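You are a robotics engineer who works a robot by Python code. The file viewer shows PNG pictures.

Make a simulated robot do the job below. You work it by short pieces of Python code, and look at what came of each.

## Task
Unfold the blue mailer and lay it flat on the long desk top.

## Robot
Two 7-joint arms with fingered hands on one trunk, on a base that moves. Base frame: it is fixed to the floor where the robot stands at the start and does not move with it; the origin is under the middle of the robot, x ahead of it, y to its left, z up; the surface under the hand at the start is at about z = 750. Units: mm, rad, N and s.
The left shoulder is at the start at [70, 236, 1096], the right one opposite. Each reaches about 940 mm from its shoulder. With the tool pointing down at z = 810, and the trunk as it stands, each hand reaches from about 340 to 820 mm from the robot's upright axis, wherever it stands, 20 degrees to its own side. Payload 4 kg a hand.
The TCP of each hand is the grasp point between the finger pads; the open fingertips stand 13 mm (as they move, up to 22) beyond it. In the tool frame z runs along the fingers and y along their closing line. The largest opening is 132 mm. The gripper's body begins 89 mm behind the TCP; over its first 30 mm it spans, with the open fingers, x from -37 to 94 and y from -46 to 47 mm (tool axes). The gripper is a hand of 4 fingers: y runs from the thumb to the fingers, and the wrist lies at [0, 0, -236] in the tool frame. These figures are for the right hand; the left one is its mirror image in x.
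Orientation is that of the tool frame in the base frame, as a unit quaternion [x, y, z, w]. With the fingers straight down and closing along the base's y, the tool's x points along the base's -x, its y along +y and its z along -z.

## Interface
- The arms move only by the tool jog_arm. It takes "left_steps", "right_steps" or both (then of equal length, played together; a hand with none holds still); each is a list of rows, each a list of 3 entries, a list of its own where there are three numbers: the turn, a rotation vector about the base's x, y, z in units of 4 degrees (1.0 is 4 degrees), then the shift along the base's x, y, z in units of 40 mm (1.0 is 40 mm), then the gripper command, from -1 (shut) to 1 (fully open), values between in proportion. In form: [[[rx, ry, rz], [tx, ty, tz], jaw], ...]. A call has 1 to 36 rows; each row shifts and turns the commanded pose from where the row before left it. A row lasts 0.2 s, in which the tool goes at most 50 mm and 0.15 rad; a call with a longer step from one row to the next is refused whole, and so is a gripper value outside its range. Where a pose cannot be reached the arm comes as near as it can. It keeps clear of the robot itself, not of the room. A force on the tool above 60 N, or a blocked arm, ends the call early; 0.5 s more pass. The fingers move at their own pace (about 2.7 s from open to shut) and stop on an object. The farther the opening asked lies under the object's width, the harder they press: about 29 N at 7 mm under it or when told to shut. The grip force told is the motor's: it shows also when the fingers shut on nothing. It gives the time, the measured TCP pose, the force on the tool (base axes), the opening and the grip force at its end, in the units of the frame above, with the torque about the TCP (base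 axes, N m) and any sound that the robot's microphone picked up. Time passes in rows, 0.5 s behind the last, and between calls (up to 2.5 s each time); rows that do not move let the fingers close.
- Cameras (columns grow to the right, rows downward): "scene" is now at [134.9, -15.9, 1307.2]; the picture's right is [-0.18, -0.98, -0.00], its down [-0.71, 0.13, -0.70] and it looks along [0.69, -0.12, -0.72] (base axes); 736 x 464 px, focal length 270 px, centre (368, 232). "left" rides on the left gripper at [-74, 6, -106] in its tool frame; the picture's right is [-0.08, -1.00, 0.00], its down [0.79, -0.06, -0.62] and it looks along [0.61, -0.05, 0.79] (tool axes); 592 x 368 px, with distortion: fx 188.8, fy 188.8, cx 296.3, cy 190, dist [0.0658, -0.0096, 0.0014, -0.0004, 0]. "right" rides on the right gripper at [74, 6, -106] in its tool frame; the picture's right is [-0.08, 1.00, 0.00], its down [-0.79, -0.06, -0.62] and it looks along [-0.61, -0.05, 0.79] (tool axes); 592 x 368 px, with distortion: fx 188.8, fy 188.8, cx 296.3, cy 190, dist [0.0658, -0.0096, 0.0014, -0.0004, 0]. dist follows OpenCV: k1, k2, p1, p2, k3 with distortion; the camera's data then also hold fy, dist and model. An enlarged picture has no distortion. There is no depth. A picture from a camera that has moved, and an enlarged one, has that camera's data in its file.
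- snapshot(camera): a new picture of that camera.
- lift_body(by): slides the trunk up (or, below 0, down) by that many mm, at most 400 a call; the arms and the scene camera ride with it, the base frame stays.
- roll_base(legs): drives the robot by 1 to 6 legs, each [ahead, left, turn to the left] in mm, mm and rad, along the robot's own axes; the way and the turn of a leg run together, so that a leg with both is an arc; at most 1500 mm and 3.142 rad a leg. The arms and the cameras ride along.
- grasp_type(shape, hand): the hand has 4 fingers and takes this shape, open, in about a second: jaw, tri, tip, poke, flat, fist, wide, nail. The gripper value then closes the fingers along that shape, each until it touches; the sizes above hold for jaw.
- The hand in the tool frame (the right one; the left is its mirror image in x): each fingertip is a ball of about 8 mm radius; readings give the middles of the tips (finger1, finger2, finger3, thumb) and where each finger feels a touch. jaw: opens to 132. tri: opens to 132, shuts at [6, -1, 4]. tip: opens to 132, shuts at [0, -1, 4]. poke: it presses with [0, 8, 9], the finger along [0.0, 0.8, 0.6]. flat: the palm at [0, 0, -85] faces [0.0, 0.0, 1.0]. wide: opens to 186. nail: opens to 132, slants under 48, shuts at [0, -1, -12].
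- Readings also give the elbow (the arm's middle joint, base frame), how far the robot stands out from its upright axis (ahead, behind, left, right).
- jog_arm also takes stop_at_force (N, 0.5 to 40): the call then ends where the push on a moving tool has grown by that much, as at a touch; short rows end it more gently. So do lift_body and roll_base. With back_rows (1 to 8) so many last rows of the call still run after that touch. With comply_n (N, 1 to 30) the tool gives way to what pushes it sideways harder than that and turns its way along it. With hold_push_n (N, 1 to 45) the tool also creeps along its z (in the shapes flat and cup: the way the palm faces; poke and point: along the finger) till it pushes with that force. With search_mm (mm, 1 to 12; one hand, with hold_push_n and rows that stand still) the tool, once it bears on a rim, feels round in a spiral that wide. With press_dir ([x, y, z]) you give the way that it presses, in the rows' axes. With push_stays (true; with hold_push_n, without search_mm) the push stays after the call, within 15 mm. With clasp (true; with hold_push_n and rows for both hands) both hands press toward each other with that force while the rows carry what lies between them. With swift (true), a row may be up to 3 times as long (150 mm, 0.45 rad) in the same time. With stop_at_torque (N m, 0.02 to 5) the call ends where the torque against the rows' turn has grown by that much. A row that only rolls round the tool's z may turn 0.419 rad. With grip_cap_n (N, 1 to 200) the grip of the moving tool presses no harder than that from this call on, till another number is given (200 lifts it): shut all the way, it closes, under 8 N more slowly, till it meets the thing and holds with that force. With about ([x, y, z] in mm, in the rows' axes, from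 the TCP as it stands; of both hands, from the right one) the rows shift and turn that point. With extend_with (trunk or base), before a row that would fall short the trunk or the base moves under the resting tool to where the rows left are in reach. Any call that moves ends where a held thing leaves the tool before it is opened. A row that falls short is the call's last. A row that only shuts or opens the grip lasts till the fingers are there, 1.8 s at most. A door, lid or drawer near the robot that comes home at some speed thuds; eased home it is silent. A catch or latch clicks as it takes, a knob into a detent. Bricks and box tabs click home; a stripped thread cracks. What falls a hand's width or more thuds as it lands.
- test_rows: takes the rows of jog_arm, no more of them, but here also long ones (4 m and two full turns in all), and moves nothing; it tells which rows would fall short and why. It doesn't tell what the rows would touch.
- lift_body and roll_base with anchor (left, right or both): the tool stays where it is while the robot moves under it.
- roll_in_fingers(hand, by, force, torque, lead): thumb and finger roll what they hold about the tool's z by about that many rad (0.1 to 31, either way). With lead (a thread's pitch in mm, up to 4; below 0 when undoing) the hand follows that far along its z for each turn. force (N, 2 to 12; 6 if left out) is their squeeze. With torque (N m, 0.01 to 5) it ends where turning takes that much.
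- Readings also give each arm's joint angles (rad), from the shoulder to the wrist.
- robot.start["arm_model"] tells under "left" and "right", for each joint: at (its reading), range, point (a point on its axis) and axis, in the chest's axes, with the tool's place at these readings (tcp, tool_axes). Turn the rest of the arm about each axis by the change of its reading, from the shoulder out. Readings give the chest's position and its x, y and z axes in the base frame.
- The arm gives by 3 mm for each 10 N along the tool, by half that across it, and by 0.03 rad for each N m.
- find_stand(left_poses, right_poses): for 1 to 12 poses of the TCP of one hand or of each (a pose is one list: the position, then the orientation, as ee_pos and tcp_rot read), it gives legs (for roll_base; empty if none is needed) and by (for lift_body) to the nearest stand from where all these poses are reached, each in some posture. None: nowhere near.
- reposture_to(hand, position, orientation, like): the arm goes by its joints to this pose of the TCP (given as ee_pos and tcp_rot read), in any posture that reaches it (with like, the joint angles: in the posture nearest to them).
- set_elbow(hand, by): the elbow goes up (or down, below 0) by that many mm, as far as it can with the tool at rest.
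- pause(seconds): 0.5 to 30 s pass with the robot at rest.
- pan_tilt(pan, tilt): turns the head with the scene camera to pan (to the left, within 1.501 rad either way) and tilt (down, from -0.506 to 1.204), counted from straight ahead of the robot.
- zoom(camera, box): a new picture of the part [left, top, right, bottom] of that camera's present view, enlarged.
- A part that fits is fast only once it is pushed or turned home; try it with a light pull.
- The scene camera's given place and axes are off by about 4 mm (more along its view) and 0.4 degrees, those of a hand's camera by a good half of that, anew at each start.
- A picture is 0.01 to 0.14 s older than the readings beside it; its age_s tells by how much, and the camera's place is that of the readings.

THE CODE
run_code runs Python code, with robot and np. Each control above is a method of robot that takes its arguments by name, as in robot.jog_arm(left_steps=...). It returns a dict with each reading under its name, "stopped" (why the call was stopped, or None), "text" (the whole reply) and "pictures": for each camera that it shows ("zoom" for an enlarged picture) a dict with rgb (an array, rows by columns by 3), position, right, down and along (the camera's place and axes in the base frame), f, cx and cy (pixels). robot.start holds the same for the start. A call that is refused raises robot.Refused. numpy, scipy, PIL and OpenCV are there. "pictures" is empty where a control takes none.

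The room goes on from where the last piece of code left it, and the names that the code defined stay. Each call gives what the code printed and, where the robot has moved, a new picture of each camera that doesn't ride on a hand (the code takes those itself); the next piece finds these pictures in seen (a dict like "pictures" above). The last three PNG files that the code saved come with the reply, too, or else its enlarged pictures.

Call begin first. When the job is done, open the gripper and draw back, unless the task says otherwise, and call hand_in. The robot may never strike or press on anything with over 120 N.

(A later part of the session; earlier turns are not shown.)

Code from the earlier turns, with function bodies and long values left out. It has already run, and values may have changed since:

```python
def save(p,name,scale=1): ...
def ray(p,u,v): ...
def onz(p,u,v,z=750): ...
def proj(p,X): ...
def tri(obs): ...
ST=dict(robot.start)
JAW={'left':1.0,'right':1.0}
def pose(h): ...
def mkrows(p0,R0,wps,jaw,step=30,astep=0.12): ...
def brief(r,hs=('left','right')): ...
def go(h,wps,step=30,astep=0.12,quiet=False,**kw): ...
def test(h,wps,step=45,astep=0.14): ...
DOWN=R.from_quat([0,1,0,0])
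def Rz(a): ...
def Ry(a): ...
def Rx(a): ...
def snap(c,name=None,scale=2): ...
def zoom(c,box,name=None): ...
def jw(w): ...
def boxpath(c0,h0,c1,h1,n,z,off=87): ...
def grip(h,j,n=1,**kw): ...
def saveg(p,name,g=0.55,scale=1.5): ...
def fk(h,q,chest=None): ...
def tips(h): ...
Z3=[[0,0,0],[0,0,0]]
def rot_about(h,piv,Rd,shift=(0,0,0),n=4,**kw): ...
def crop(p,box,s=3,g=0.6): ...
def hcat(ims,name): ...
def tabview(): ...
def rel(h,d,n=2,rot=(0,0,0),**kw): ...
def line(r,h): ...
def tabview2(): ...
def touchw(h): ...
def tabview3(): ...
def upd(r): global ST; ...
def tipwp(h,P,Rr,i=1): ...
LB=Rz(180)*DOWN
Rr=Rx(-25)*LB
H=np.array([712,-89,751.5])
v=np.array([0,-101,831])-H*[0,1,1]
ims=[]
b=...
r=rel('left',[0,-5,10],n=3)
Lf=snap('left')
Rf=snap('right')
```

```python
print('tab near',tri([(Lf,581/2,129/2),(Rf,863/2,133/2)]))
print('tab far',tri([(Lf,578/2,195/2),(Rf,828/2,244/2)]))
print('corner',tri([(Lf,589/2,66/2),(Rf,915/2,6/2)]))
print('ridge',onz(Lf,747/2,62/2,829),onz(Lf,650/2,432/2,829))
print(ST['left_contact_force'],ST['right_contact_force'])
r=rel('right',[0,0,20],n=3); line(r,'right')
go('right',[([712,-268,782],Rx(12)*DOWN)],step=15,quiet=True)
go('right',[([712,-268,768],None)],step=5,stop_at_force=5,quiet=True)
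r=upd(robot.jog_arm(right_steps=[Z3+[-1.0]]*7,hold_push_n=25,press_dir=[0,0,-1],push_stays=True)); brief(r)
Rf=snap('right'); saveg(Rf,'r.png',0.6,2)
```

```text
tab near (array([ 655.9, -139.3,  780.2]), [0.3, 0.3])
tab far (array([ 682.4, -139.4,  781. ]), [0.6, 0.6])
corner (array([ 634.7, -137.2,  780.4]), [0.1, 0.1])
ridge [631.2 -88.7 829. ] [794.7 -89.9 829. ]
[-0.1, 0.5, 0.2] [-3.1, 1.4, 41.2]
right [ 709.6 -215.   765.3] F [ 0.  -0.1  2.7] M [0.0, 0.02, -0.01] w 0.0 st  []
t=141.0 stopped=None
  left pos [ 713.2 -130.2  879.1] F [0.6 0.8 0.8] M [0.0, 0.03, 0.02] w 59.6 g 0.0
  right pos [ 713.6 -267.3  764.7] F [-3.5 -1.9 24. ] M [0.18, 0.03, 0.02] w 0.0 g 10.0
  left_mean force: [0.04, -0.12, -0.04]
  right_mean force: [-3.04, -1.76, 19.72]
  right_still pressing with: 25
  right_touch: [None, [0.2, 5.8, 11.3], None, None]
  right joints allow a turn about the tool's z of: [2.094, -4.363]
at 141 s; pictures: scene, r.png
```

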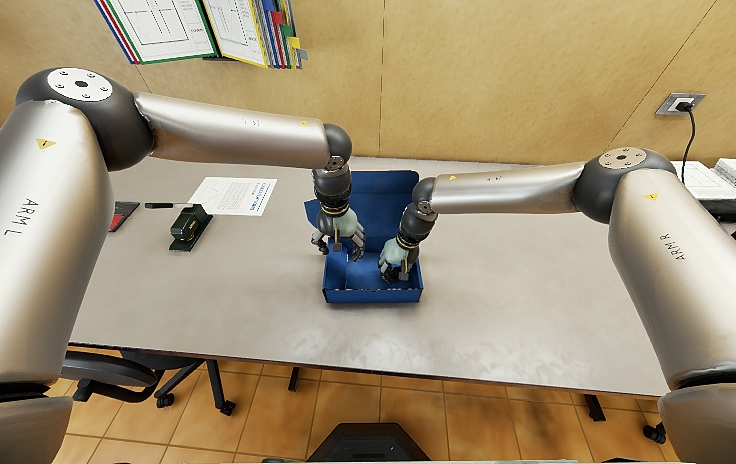

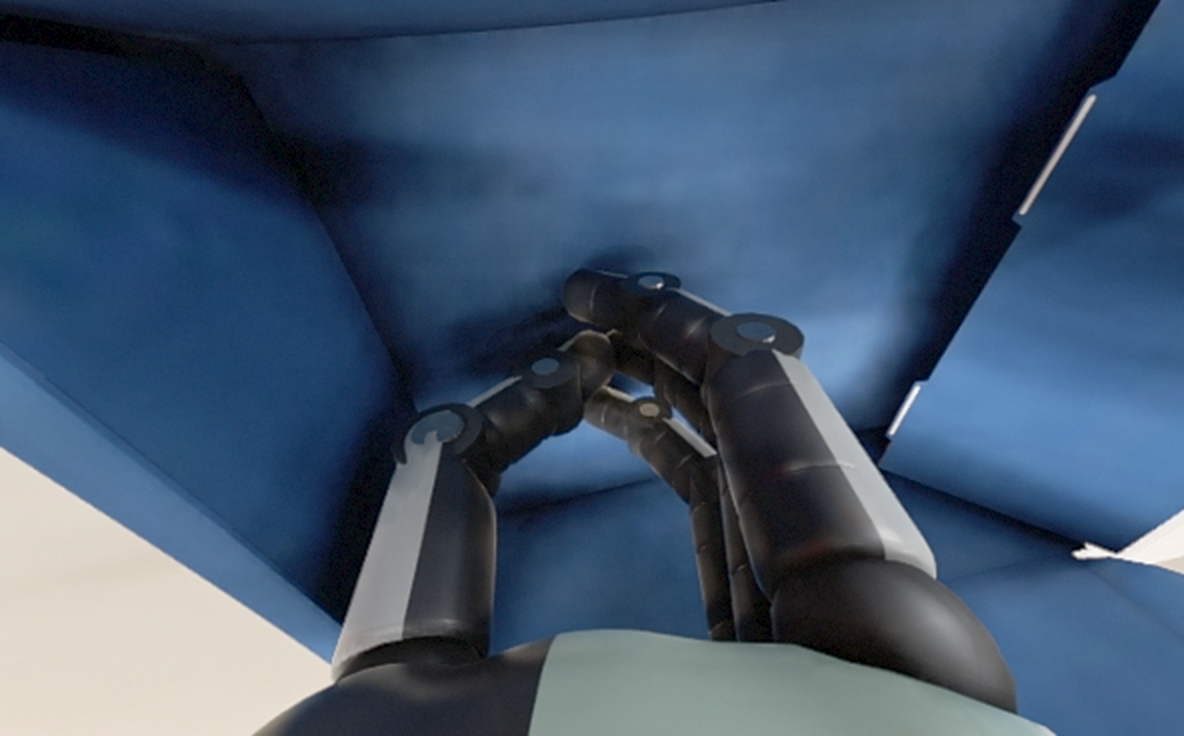

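```python
go('left',[([700,-90,910],LB)],step=20,quiet=True)
r=upd(robot.grasp_type(shape='poke',hand='left')); brief(r); print(ST['left_fingertips'])
Lf=snap('left'); saveg(Lf,'l.png',0.7,2)
b=zoom('scene',[280,190,400,310]); saveg(b,'z.png',0.7,1.3)
```

```text
t=143.7 stopped=None
  left pos [697.8 -91.3 909.9] F [-1.1 -0.1  0. ] M [0.0, 0.01, 0.02] w 0.0 g 0.1
  right pos [ 713.6 -267.2  764.6] F [-3.4 -2.6 24.3] M [0.18, 0.06, 0.03] w 0.0 g 9.9
  right_still pressing with: 25
  right_touch: [None, [0.4, 5.4, 11.3], None, None]
[[-22.7, 10.1, -31.5], [0.4, 11.2, -29.0], [23.0, 8.6, -29.1], [-0.1, 2.4, 3.6]]
at 144 s; pictures: scene, l.png, z.png
```

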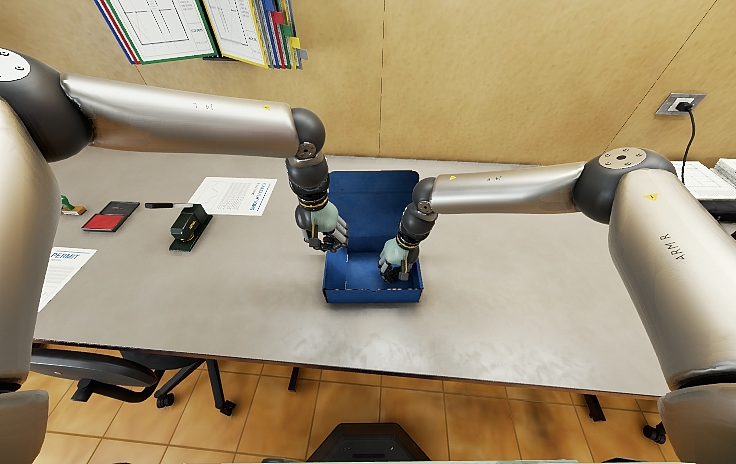

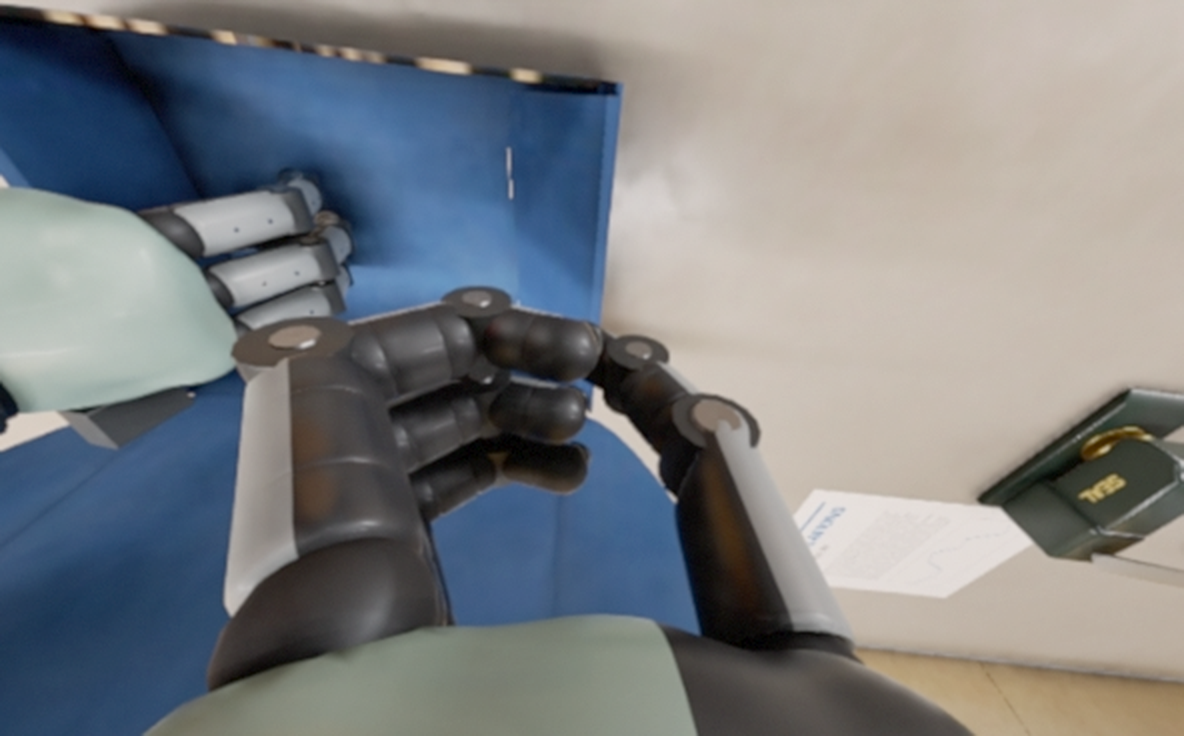

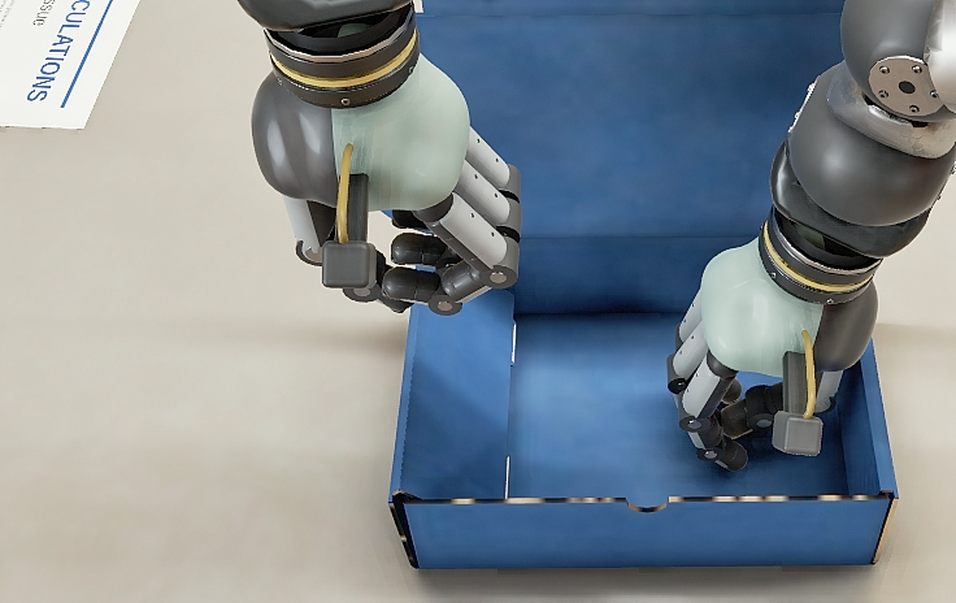

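```python
r=upd(robot.grasp_type(shape='jaw',hand='left'))
grip('left',jw(72),3); print(ST['left_fingertips'])
Rr=Rx(16)*LB
go('left',[tipwp('left',[712,-156,860],Rr)],step=12,astep=0.08,quiet=True); print(tips('left'),ST['text'] if 'short' in ST['text'] else '')
r=go('left',[tipwp('left',[712,-156,772],Rr)],step=6,stop_at_force=4); print(tips('left'))
b=zoom('scene',[300,220,400,315]); saveg(b,'z.png',0.7,1.3)
Rf=snap('right'); saveg(Rf,'r.png',0.6,2)
```

```text
t=146.7 stopped=None
  left pos [697.8 -91.2 909.9] F [0.2 0.1 0.5] M [0.01, -0.01, 0.0] w 72.6 g 0.0
  left_mean force: [-0.08, 0.22, 0.17]
  right_mean force: [-3.87, -2.32, 25.35]
  right_still pressing with: 25
  right_touch: [None, [-0.5, 5.6, 11.3], None, None]
  left joints allow a turn about the tool's z of: [4.538, -1.745]
[[-23.5, 44.7, 4.9], [0.2, 44.4, 4.7], [22.7, 44.4, 6.6], [0.4, -45.8, 3.3]]
[[ 688.2 -155.4  859.1]
 [ 711.9 -155.2  859.4]
 [ 734.4 -154.7  857.5]
 [ 712.1  -68.9  885.5]] 
t=152.7 stopped=None
  left pos [ 714.6 -114.9  789.6] F [-0.2 -0.7  0.5] M [0.02, -0.02, 0.02] w 72.6 g 0.1
  right_still pressing with: 25
  right_touch: [[22.6, -3.9, 12.0], [0.0, 5.5, 10.8], [-22.7, -4.7, 11.8], None]
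  left joints allow a turn about the tool's z of: [4.363, -1.745]
[[ 691.1 -156.5  772.5]
 [ 714.8 -156.3  772.9]
 [ 737.3 -155.8  771.1]
 [ 715.   -70.   799. ]]
at 153 s; pictures: scene, z.png, r.png
```

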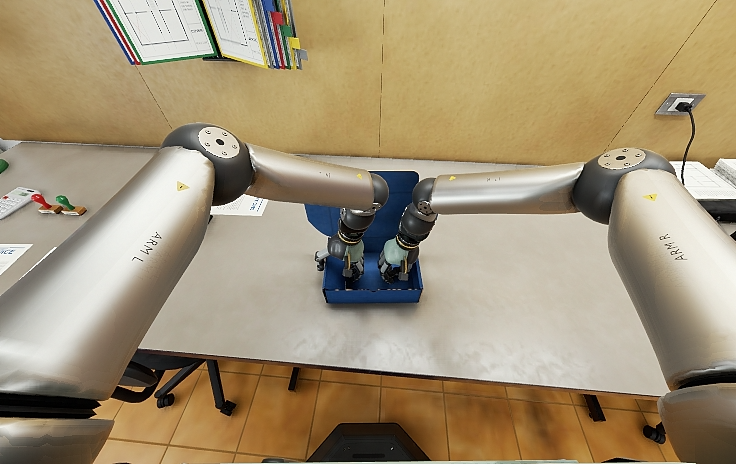

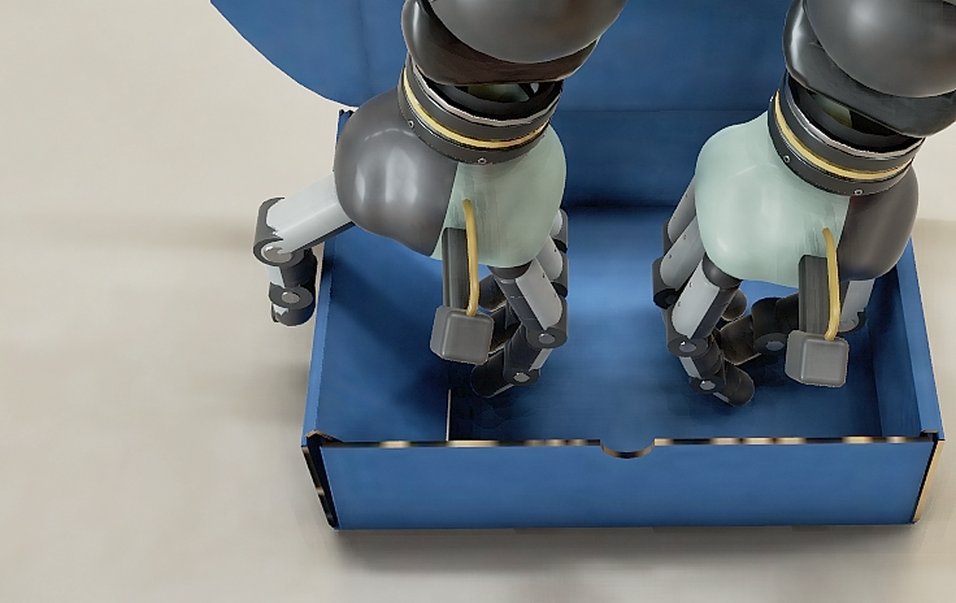

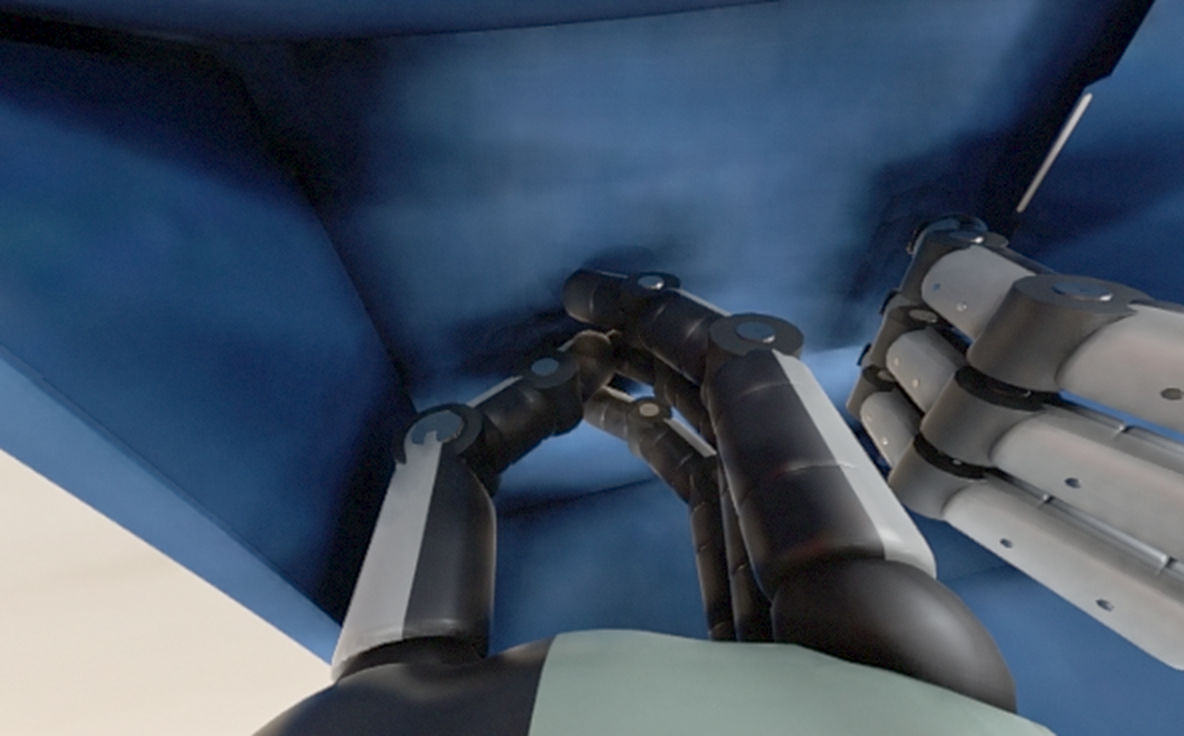

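```python
T0=[np.array(t) for t in ST['left_fingertips']]
def tw(P,Rr,t): return (np.array(P,float)-Rr.apply(t),Rr)
ims=[]
for P in ([712,-140,772],[712,-141,778],[712,-144,786],[712,-147,797]):
    r=go('left',[tw(P,Rr,T0[1])],step=3,stop_at_force=7,quiet=True); line(r,'left'); print('   ',touchw('left'),tips('left')[1])
    b=zoom('scene',[305,240,380,315]); ims.append(crop(b,(150,0,600,464),1.0,0.6))
    if r['stopped']: break
hcat(ims,'z.png')
Rf=snap('right'); saveg(Rf,'r.png',0.6,2)
```

```text
left [710.2 -98.2 788.8] F [ 0.  -0.8 -0.4] M [-0.01, -0.04, 0.02] w 73.1 st  []
    [] [ 710.5 -139.6  772.1]
left [ 711.  -101.   794.5] F [-0.5 -0.9  0.3] M [0.02, 0.01, -0.01] w 73.1 st  []
    [] [ 711.2 -142.4  777.8]
left [ 711.7 -101.3  803.9] F [-0.3  0.   0. ] M [0.03, -0.02, 0.03] w 73.1 st  []
    [] [ 711.9 -142.7  787.2]
left [ 712.3 -105.7  813. ] F [0.  0.3 0.4] M [0.04, -0.03, 0.02] w 73.1 st  []
    [] [ 712.3 -147.1  796.3]
at 158 s; pictures: scene, z.png, r.png
```

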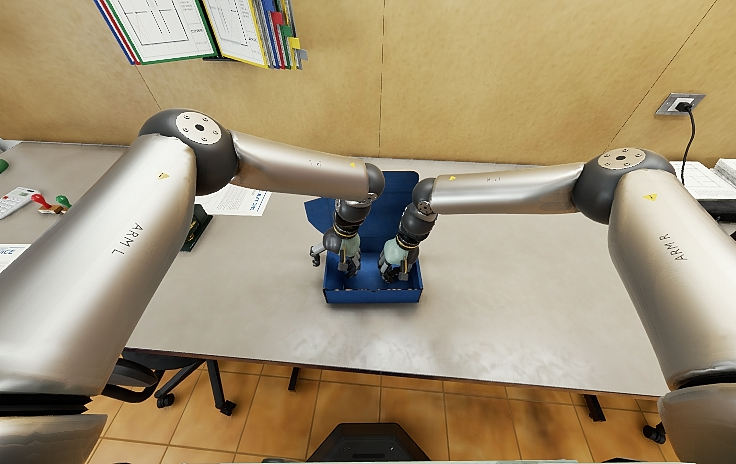

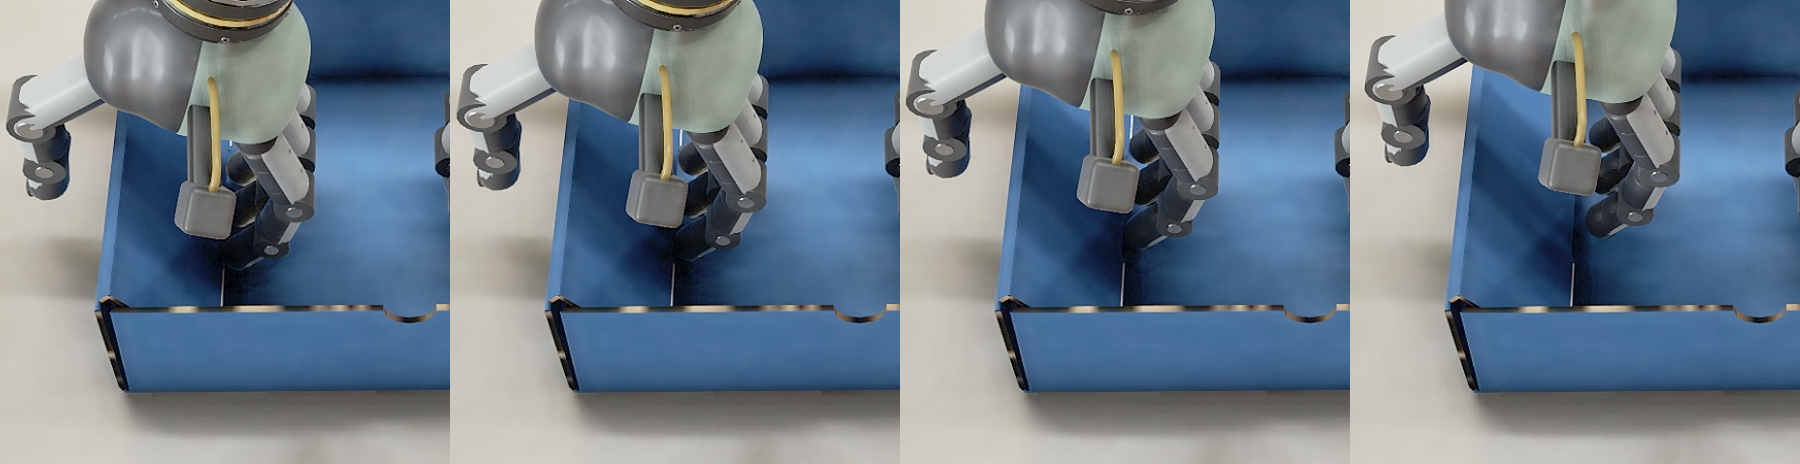

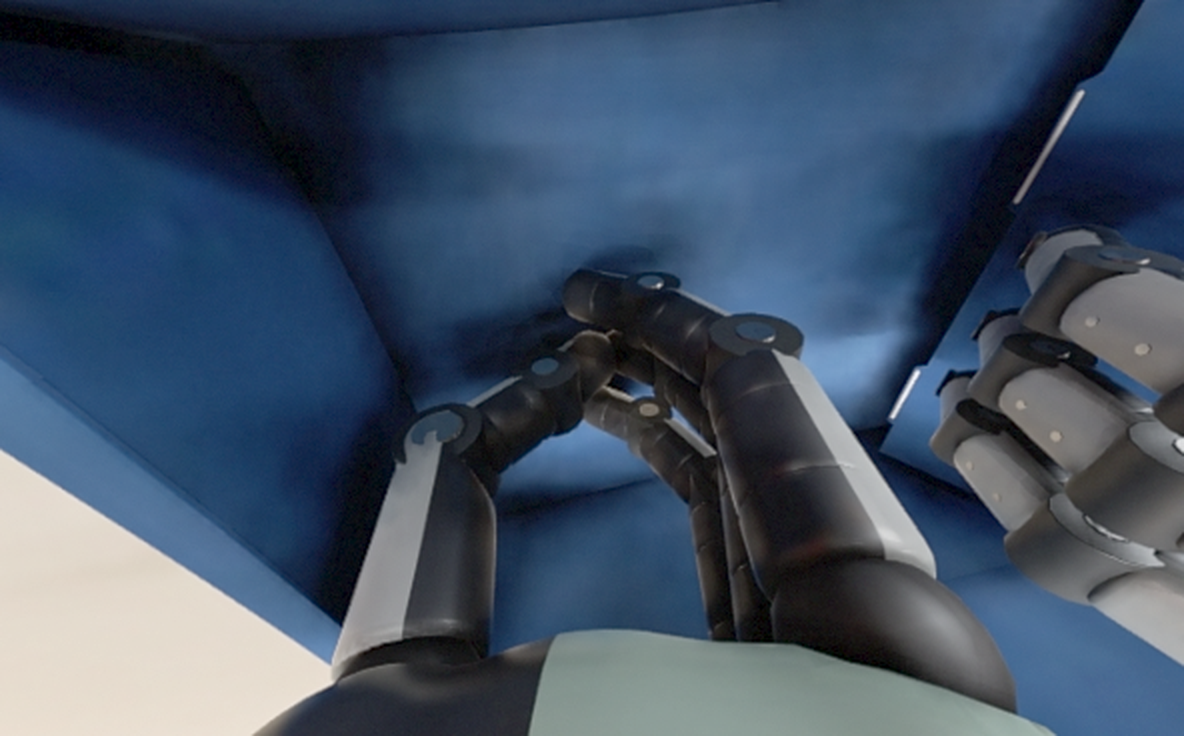

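```python
Lf=snap('left'); saveg(Lf,'l.png',0.6,2)
Rf=snap('right'); saveg(Rf,'r.png',0.6,2)
```

```text
at 158 s; pictures: l.png, r.png
```

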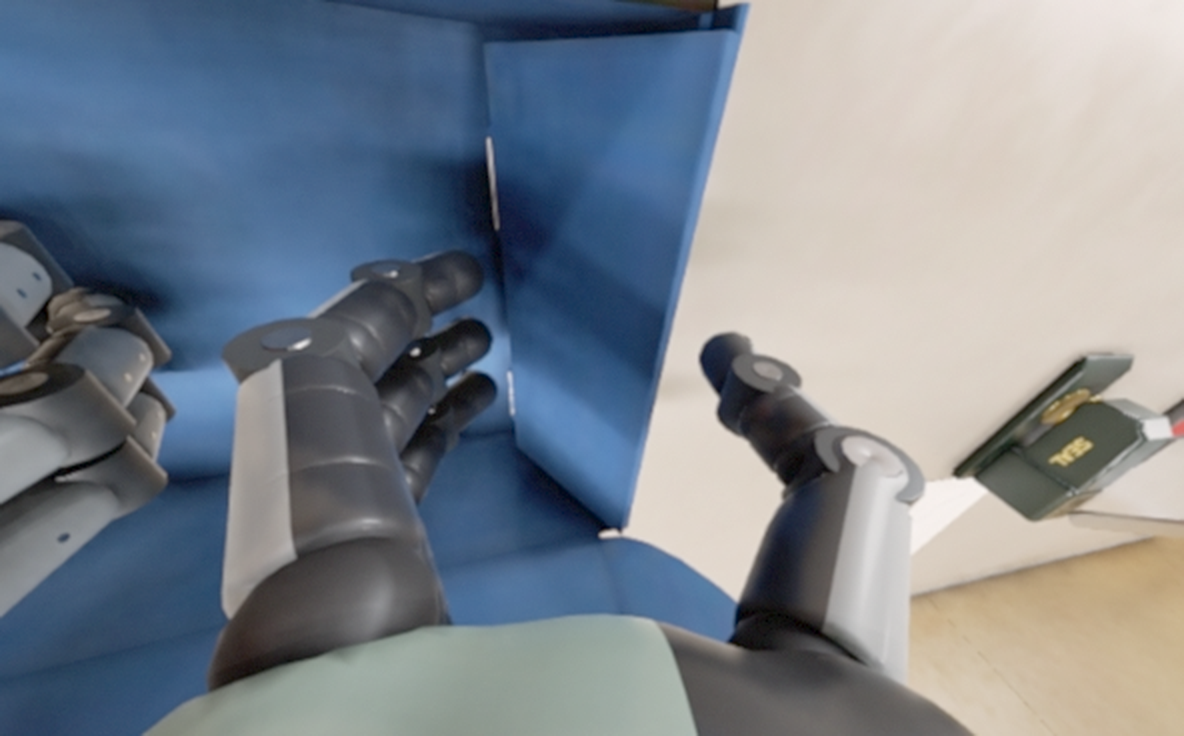

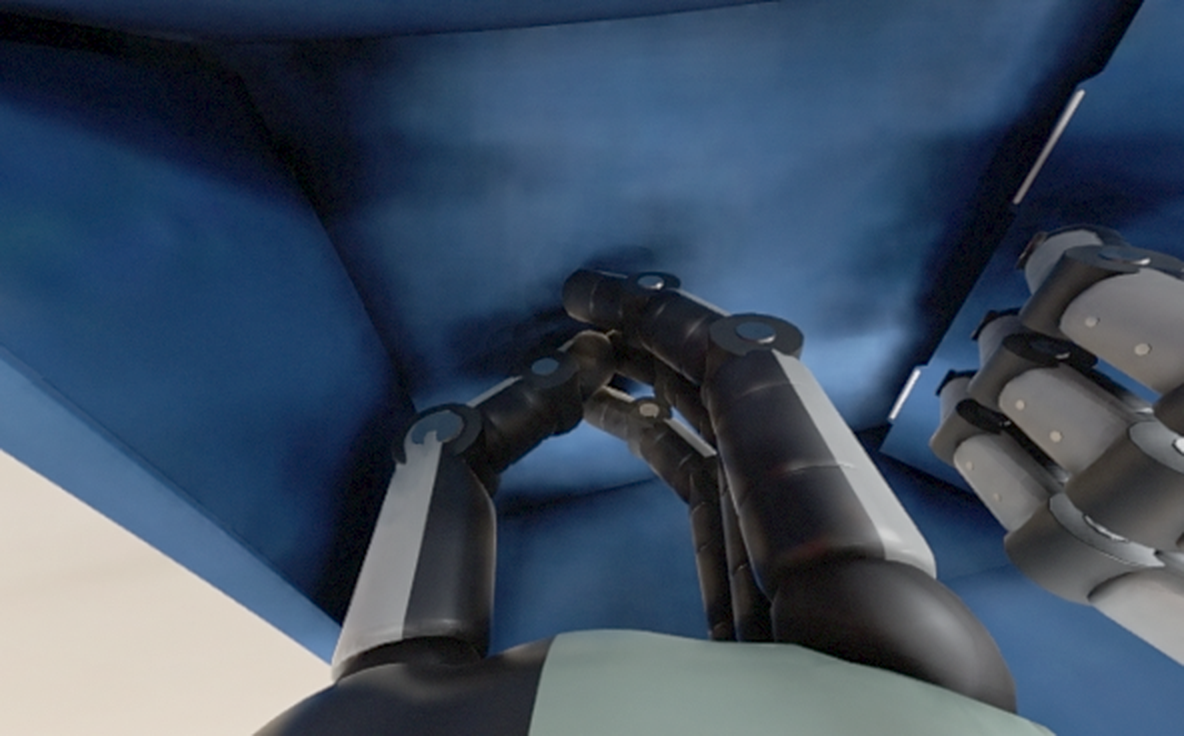

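```python
t1=tri([(Lf,489/2,139/2),(Rf,1081/2,91/2)]);t2=tri([(Lf,497/2,229/2),(Rf,1016/2,203/2)]);t3=tri([(Lf,510/2,371/2),(Rf,918/2,367/2)]);print(t1,t2,t3)
print('tips seen',tri([(Lf,462/2,272/2),(Rf,1048/2,258/2)]),tips('left')[0])
go('left',[tw([712,-152,796],Rr,T0[1]),tw([712,-152,766],Rr,T0[1])],step=5,stop_at_force=5,quiet=True)
for P in ([712,-138,765.5],[712,-134,765.5],[712,-130,765.5]):
    r=go('left',[tw(P,Rr,T0[1])],step=3,stop_at_force=3,quiet=True); line(r,'left'); print('   ',touchw('left'),tips('left')[1])
    if r['stopped'] or any(touchw('left')): break
Lf=snap('left'); saveg(Lf,'l.png',0.6,2)
Rf=snap('right'); saveg(Rf,'r.png',0.6,2)
```

```text
(array([ 655.4, -131. ,  770.1]), [0.7, 0.7]) (array([ 682. , -131. ,  770.4]), [1.0, 1.0]) (array([ 745.5, -130.2,  769.4]), [0.9, 0.9])
tips seen (array([ 688.8, -144.1,  792.8]), [1.5, 1.5]) [ 689.6 -146.3  796.3]
left [712.9 -97.7 783.5] F [-0.4 -0.1 -0.8] M [0.01, 0.02, 0.01] w 73.1 st  []
    [] [ 713.2 -139.1  766.8]
left [711.3 -91.6 782. ] F [ 0.4  0.4 -0.1] M [0.0, -0.03, 0.01] w 72.8 st  []
    [] [ 711.5 -133.   765.3]
left [710.1 -90.2 780.4] F [-0.5 -0.4 -0.4] M [0.0, -0.05, 0.01] w 72.9 st  []
    [] [ 710.1 -131.6  763.7]
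at 163 s; pictures: scene, l.png, r.png
```

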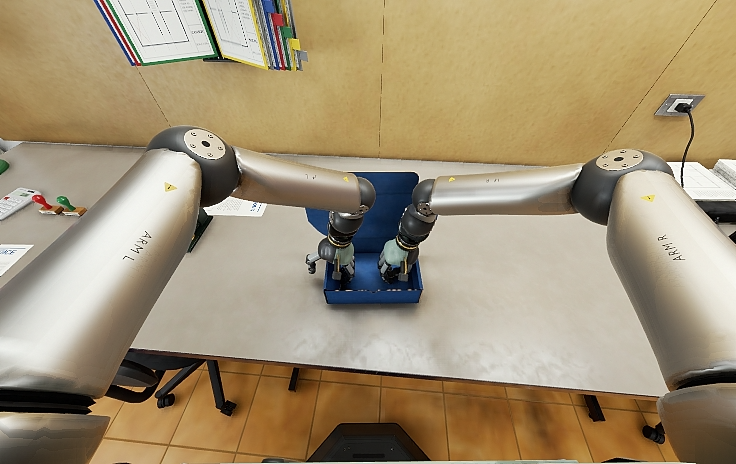

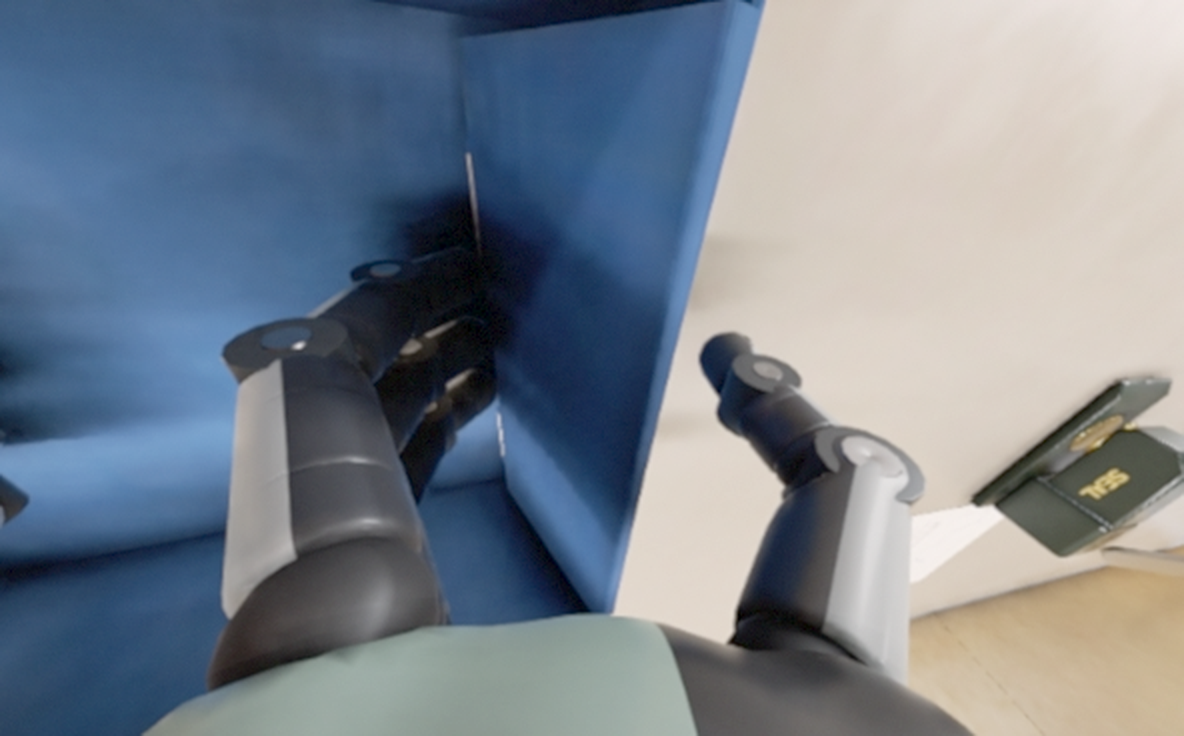

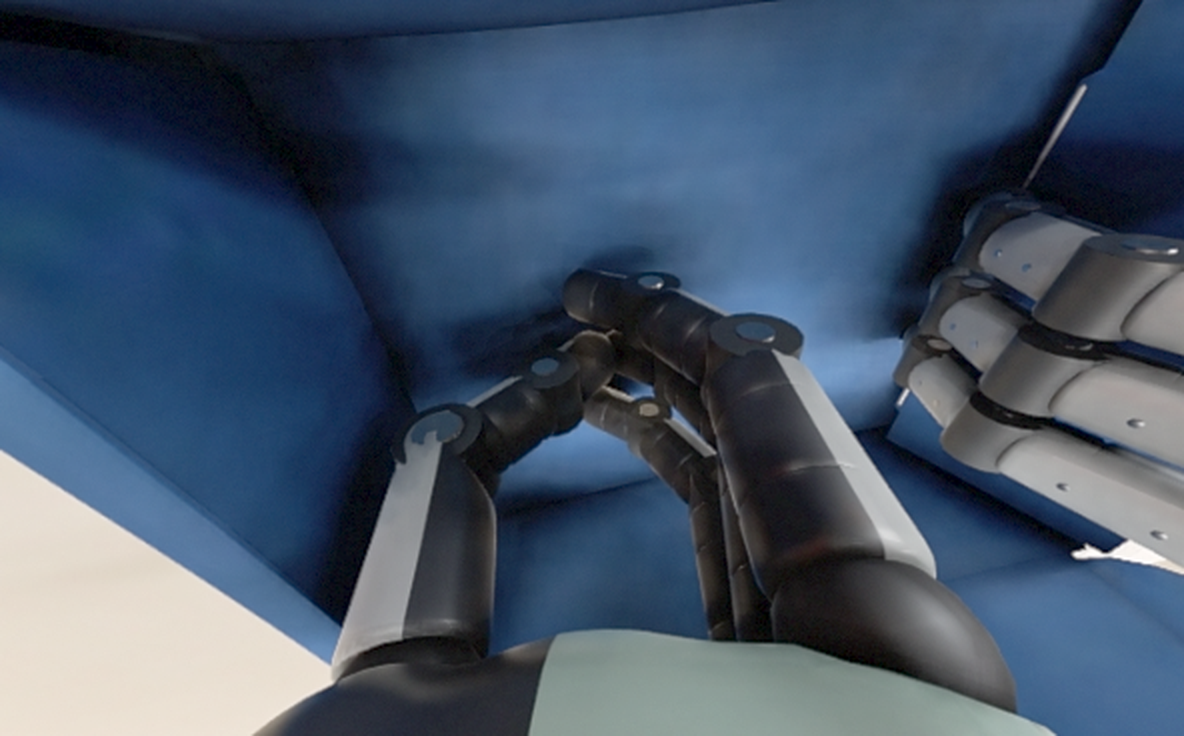

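```python
go('left',[tw([712,-150,768],Rr,T0[1]),tw([712,-150,850],Rr,T0[1])],step=10,quiet=True)
Rr=Rx(-20)*LB
go('left',[tw([712,-125,860],Rr,T0[1])],step=10,astep=0.1,quiet=True)
Lf=snap('left'); saveg(Lf,'l.png',0.6,2)
Rf=snap('right'); saveg(Rf,'r.png',0.6,2)
b=zoom('scene',[300,240,375,315]); saveg(b,'z.png',0.7,1.3)
```

```text
at 168 s; pictures: scene, l.png, r.png, z.png
```

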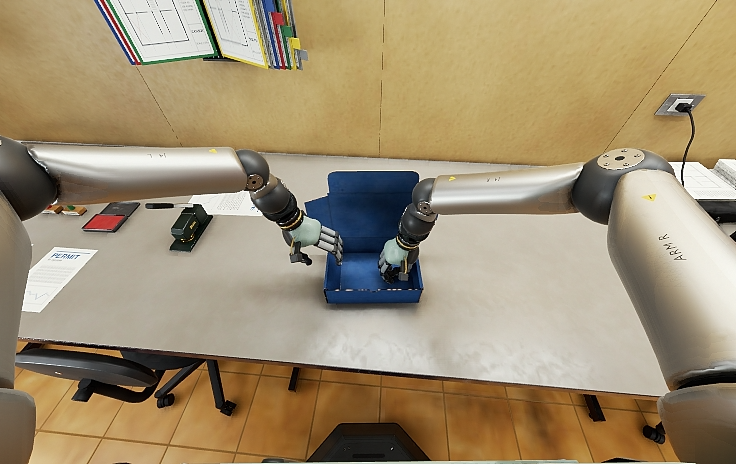

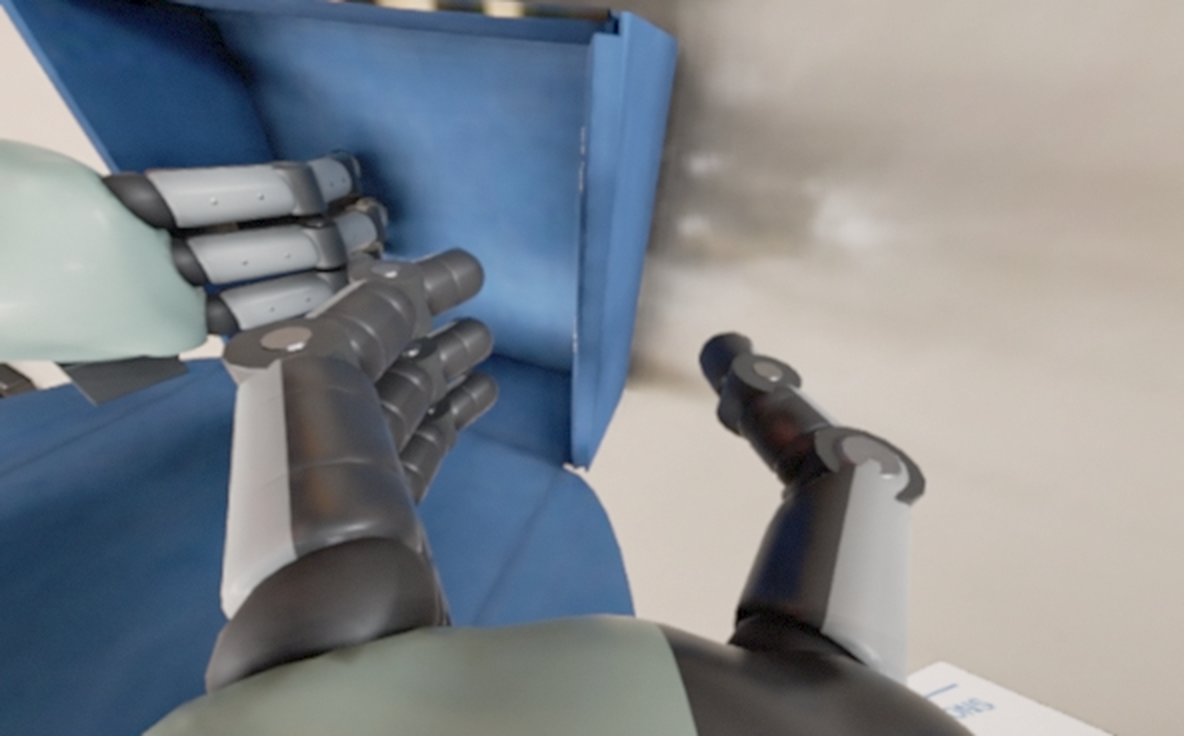

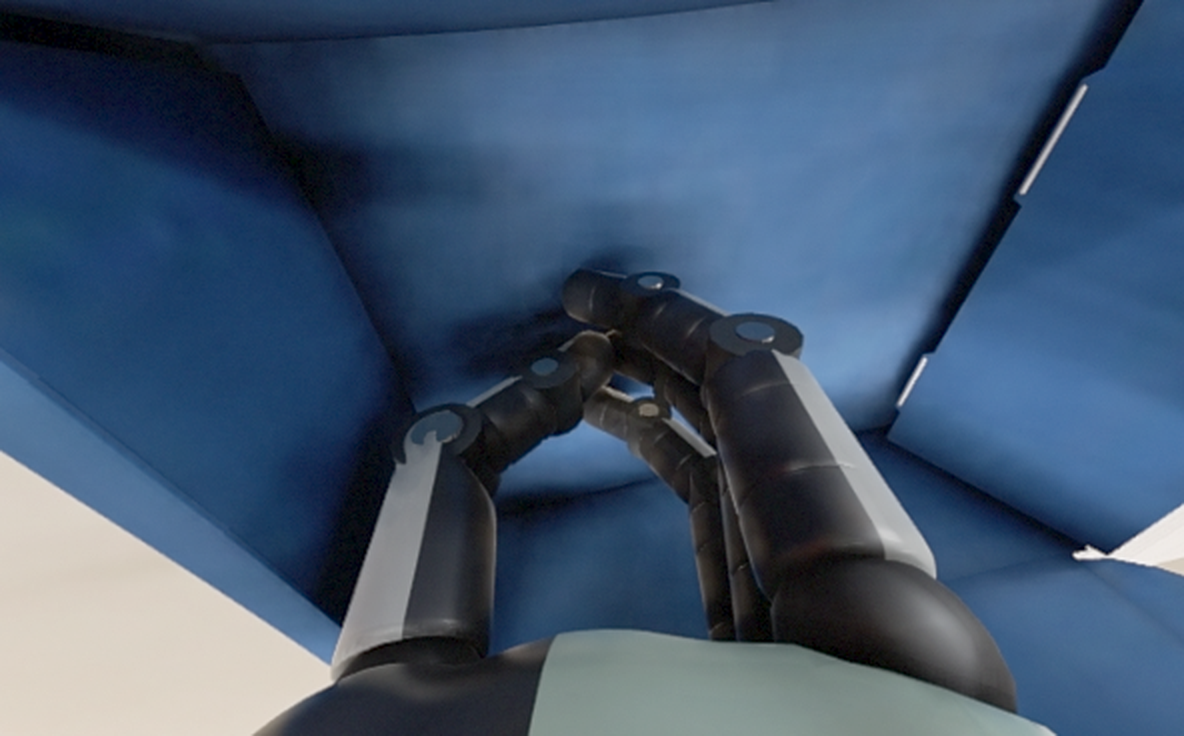

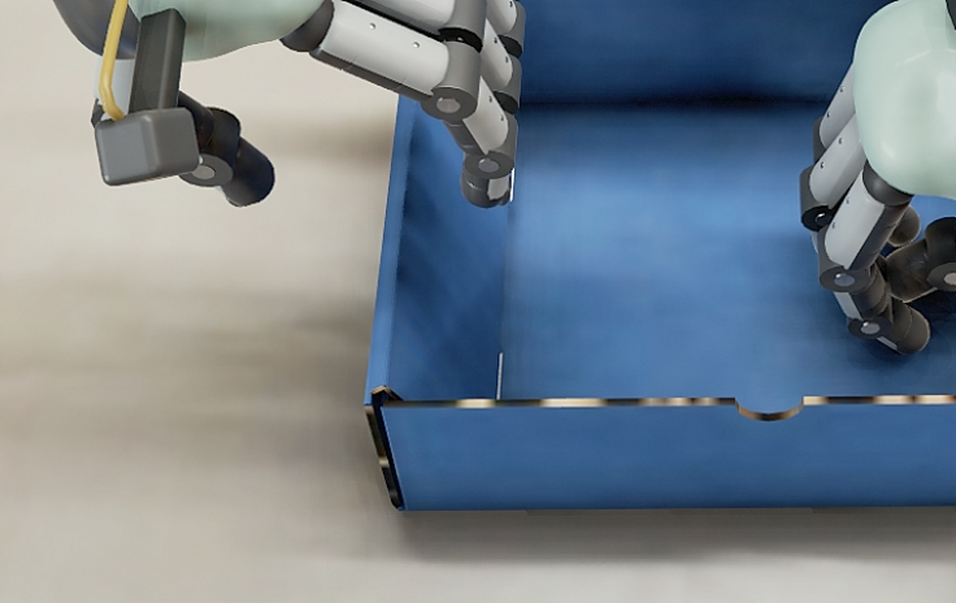

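```python
grip('left',jw(55),2); T0=[np.array(t) for t in ST['left_fingertips']]
Rr=Rx(-45)*LB
go('left',[tw([712,-112,845],Rr,T0[1]),tw([712,-110,830],Rr,T0[1])],step=8,astep=0.1,quiet=True); print(tips('left'))
go('left',[tw([712,-106,829.5],Rr,T0[1])],step=3,quiet=True); print(tips('left')[1])
ims=[]
for k in range(7):
    r=rel('left',[0,3.5,0.3],n=2); line(r,'left'); print('   ',touchw('left'),tips('left')[1])
    if k%2==0:
        b=zoom('scene',[300,240,375,315]); ims.append(crop(b,(150,0,600,464),1.0,0.6))
    if np.linalg.norm(r['left_contact_force'])>14: break
hcat(ims,'z.png')
```

```text
t=168.8 stopped=None
  left pos [711.4 -82.  849.5] F [ 0.  -0.1 -0.5] M [0.02, 0.02, 0.05] w 53.4 g 0.2
  left_mean force: [-0.05, -0.21, -0.09]
  right_mean force: [-3.66, -2.48, 25.03]
  right_still pressing with: 25
  right_touch: [[22.5, -3.8, 12.1], [-0.1, 5.9, 11.2], [-23.4, -3.9, 11.5], None]
  left joints allow a turn about the tool's z of: [4.189, -2.094]
[[ 690.4 -109.2  828.6]
 [ 713.7 -109.1  829.7]
 [ 736.5 -110.1  828. ]
 [ 714.3  -57.2  779.5]]
[ 711.3 -105.4  828.9]
left [710.9 -74.2 808.8] F [ 1.4 -1.2 -0.7] M [0.02, -0.06, 0.01] w 54.3 st  []
    [[687.6, -97.8, 827.2], None, None, None] [ 711.  -103.   830.3]
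left [711.7 -71.7 808.7] F [ 0.1 -2.   0. ] M [0.05, -0.03, 0.0] w 55.3 st  []
    [[688.8, -94.7, 827.9], [710.9, -95.4, 827.2], [735.2, -95.6, 827.0], None] [ 711.8 -102.1  830.7]
left [712.7 -69.6 809.8] F [ 0.5 -4.8  1.8] M [0.05, 0.0, 0.01] w 56.0 st  []
    [[690.1, -94.3, 827.3], [713.6, -94.1, 828.0], [736.2, -93.6, 828.9], None] [712.7 -99.4 831.9]
left [712.3 -67.2 810.3] F [-1.3 -7.2  3.3] M [0.03, 0.0, 0.03] w 55.3 st  []
    [[689.2, -92.7, 827.5], [712.0, -91.8, 827.1], [734.7, -93.2, 827.3], None] [712.5 -97.1 831.5]
left [711.8 -63.6 812.1] F [-0.9 -5.1  6.4] M [-0.11, 0.02, 0.0] w 54.8 st  []
    [[687.7, -90.0, 828.2], [711.3, -89.6, 828.9], [734.0, -89.7, 828.4], None] [711.3 -92.5 834.3]
left [712.7 -58.4 813. ] F [-0.8 -3.4  6.8] M [-0.14, -0.01, -0.03] w 54.6 st  []
    [[689.6, -84.8, 828.5], [712.1, -84.2, 827.8], [735.0, -84.8, 828.0], None] [712.6 -85.8 834.4]
left [711.9 -53.8 812.1] F [-1.7 -3.   7.4] M [-0.16, 0.01, -0.03] w 53.4 st  []
    [[688.4, -80.0, 826.3], [711.1, -80.6, 826.0], [734.1, -80.6, 826.1], None] [711.8 -81.2 833.5]
at 177 s; pictures: scene, z.png
```

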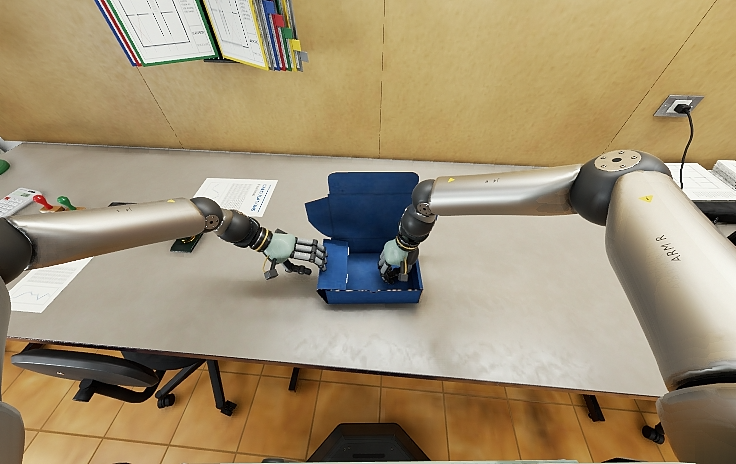

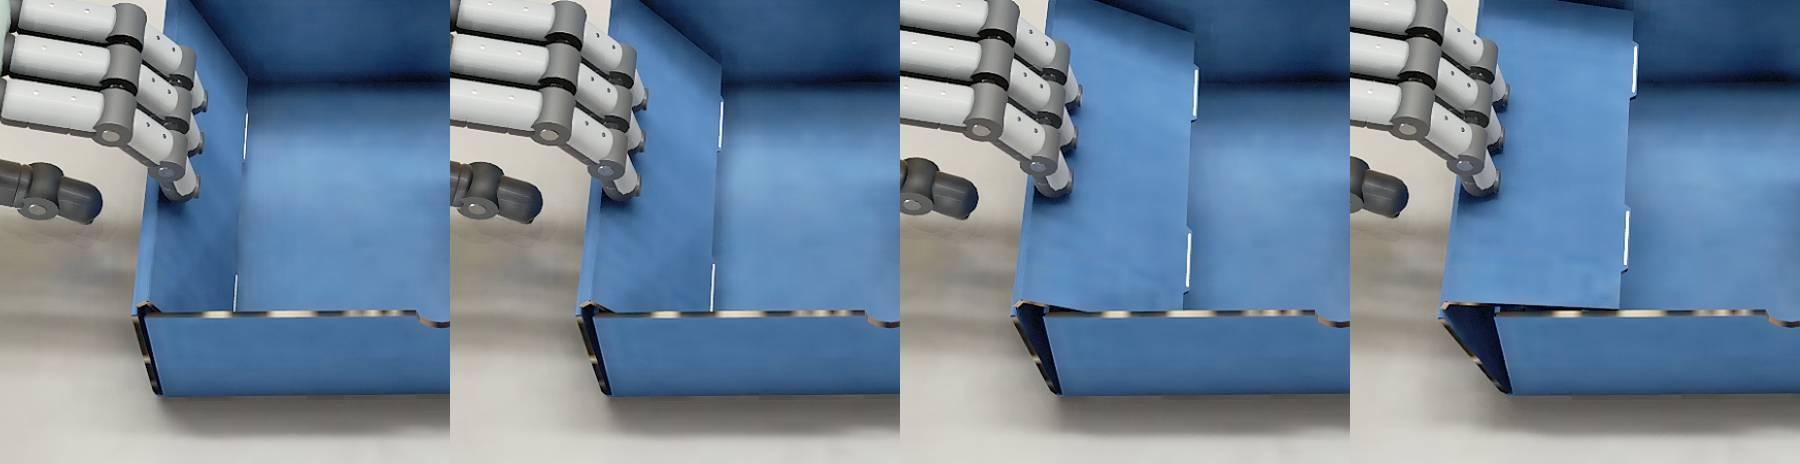

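```python
r=rel('left',[0,0,25],n=3)
JAW['left']=jw(95)
Rr=Rx(15)*LB
go('left',[([712,-85,885],Rr)],step=10,astep=0.1,quiet=True); T0=[np.array(t) for t in ST['left_fingertips']]; print(T0)
Lf=snap('left'); saveg(Lf,'l.png',0.6,2)
Rf=snap('right'); saveg(Rf,'r.png',0.6,2)
```

```text
[array([-23. ,  54.3,   5.8]), array([ 0.9, 55.2,  5.7]), array([22.4, 55.2,  4.9]), array([ -0.2, -57.3,   4.6])]
at 182 s; pictures: scene, l.png, r.png
```

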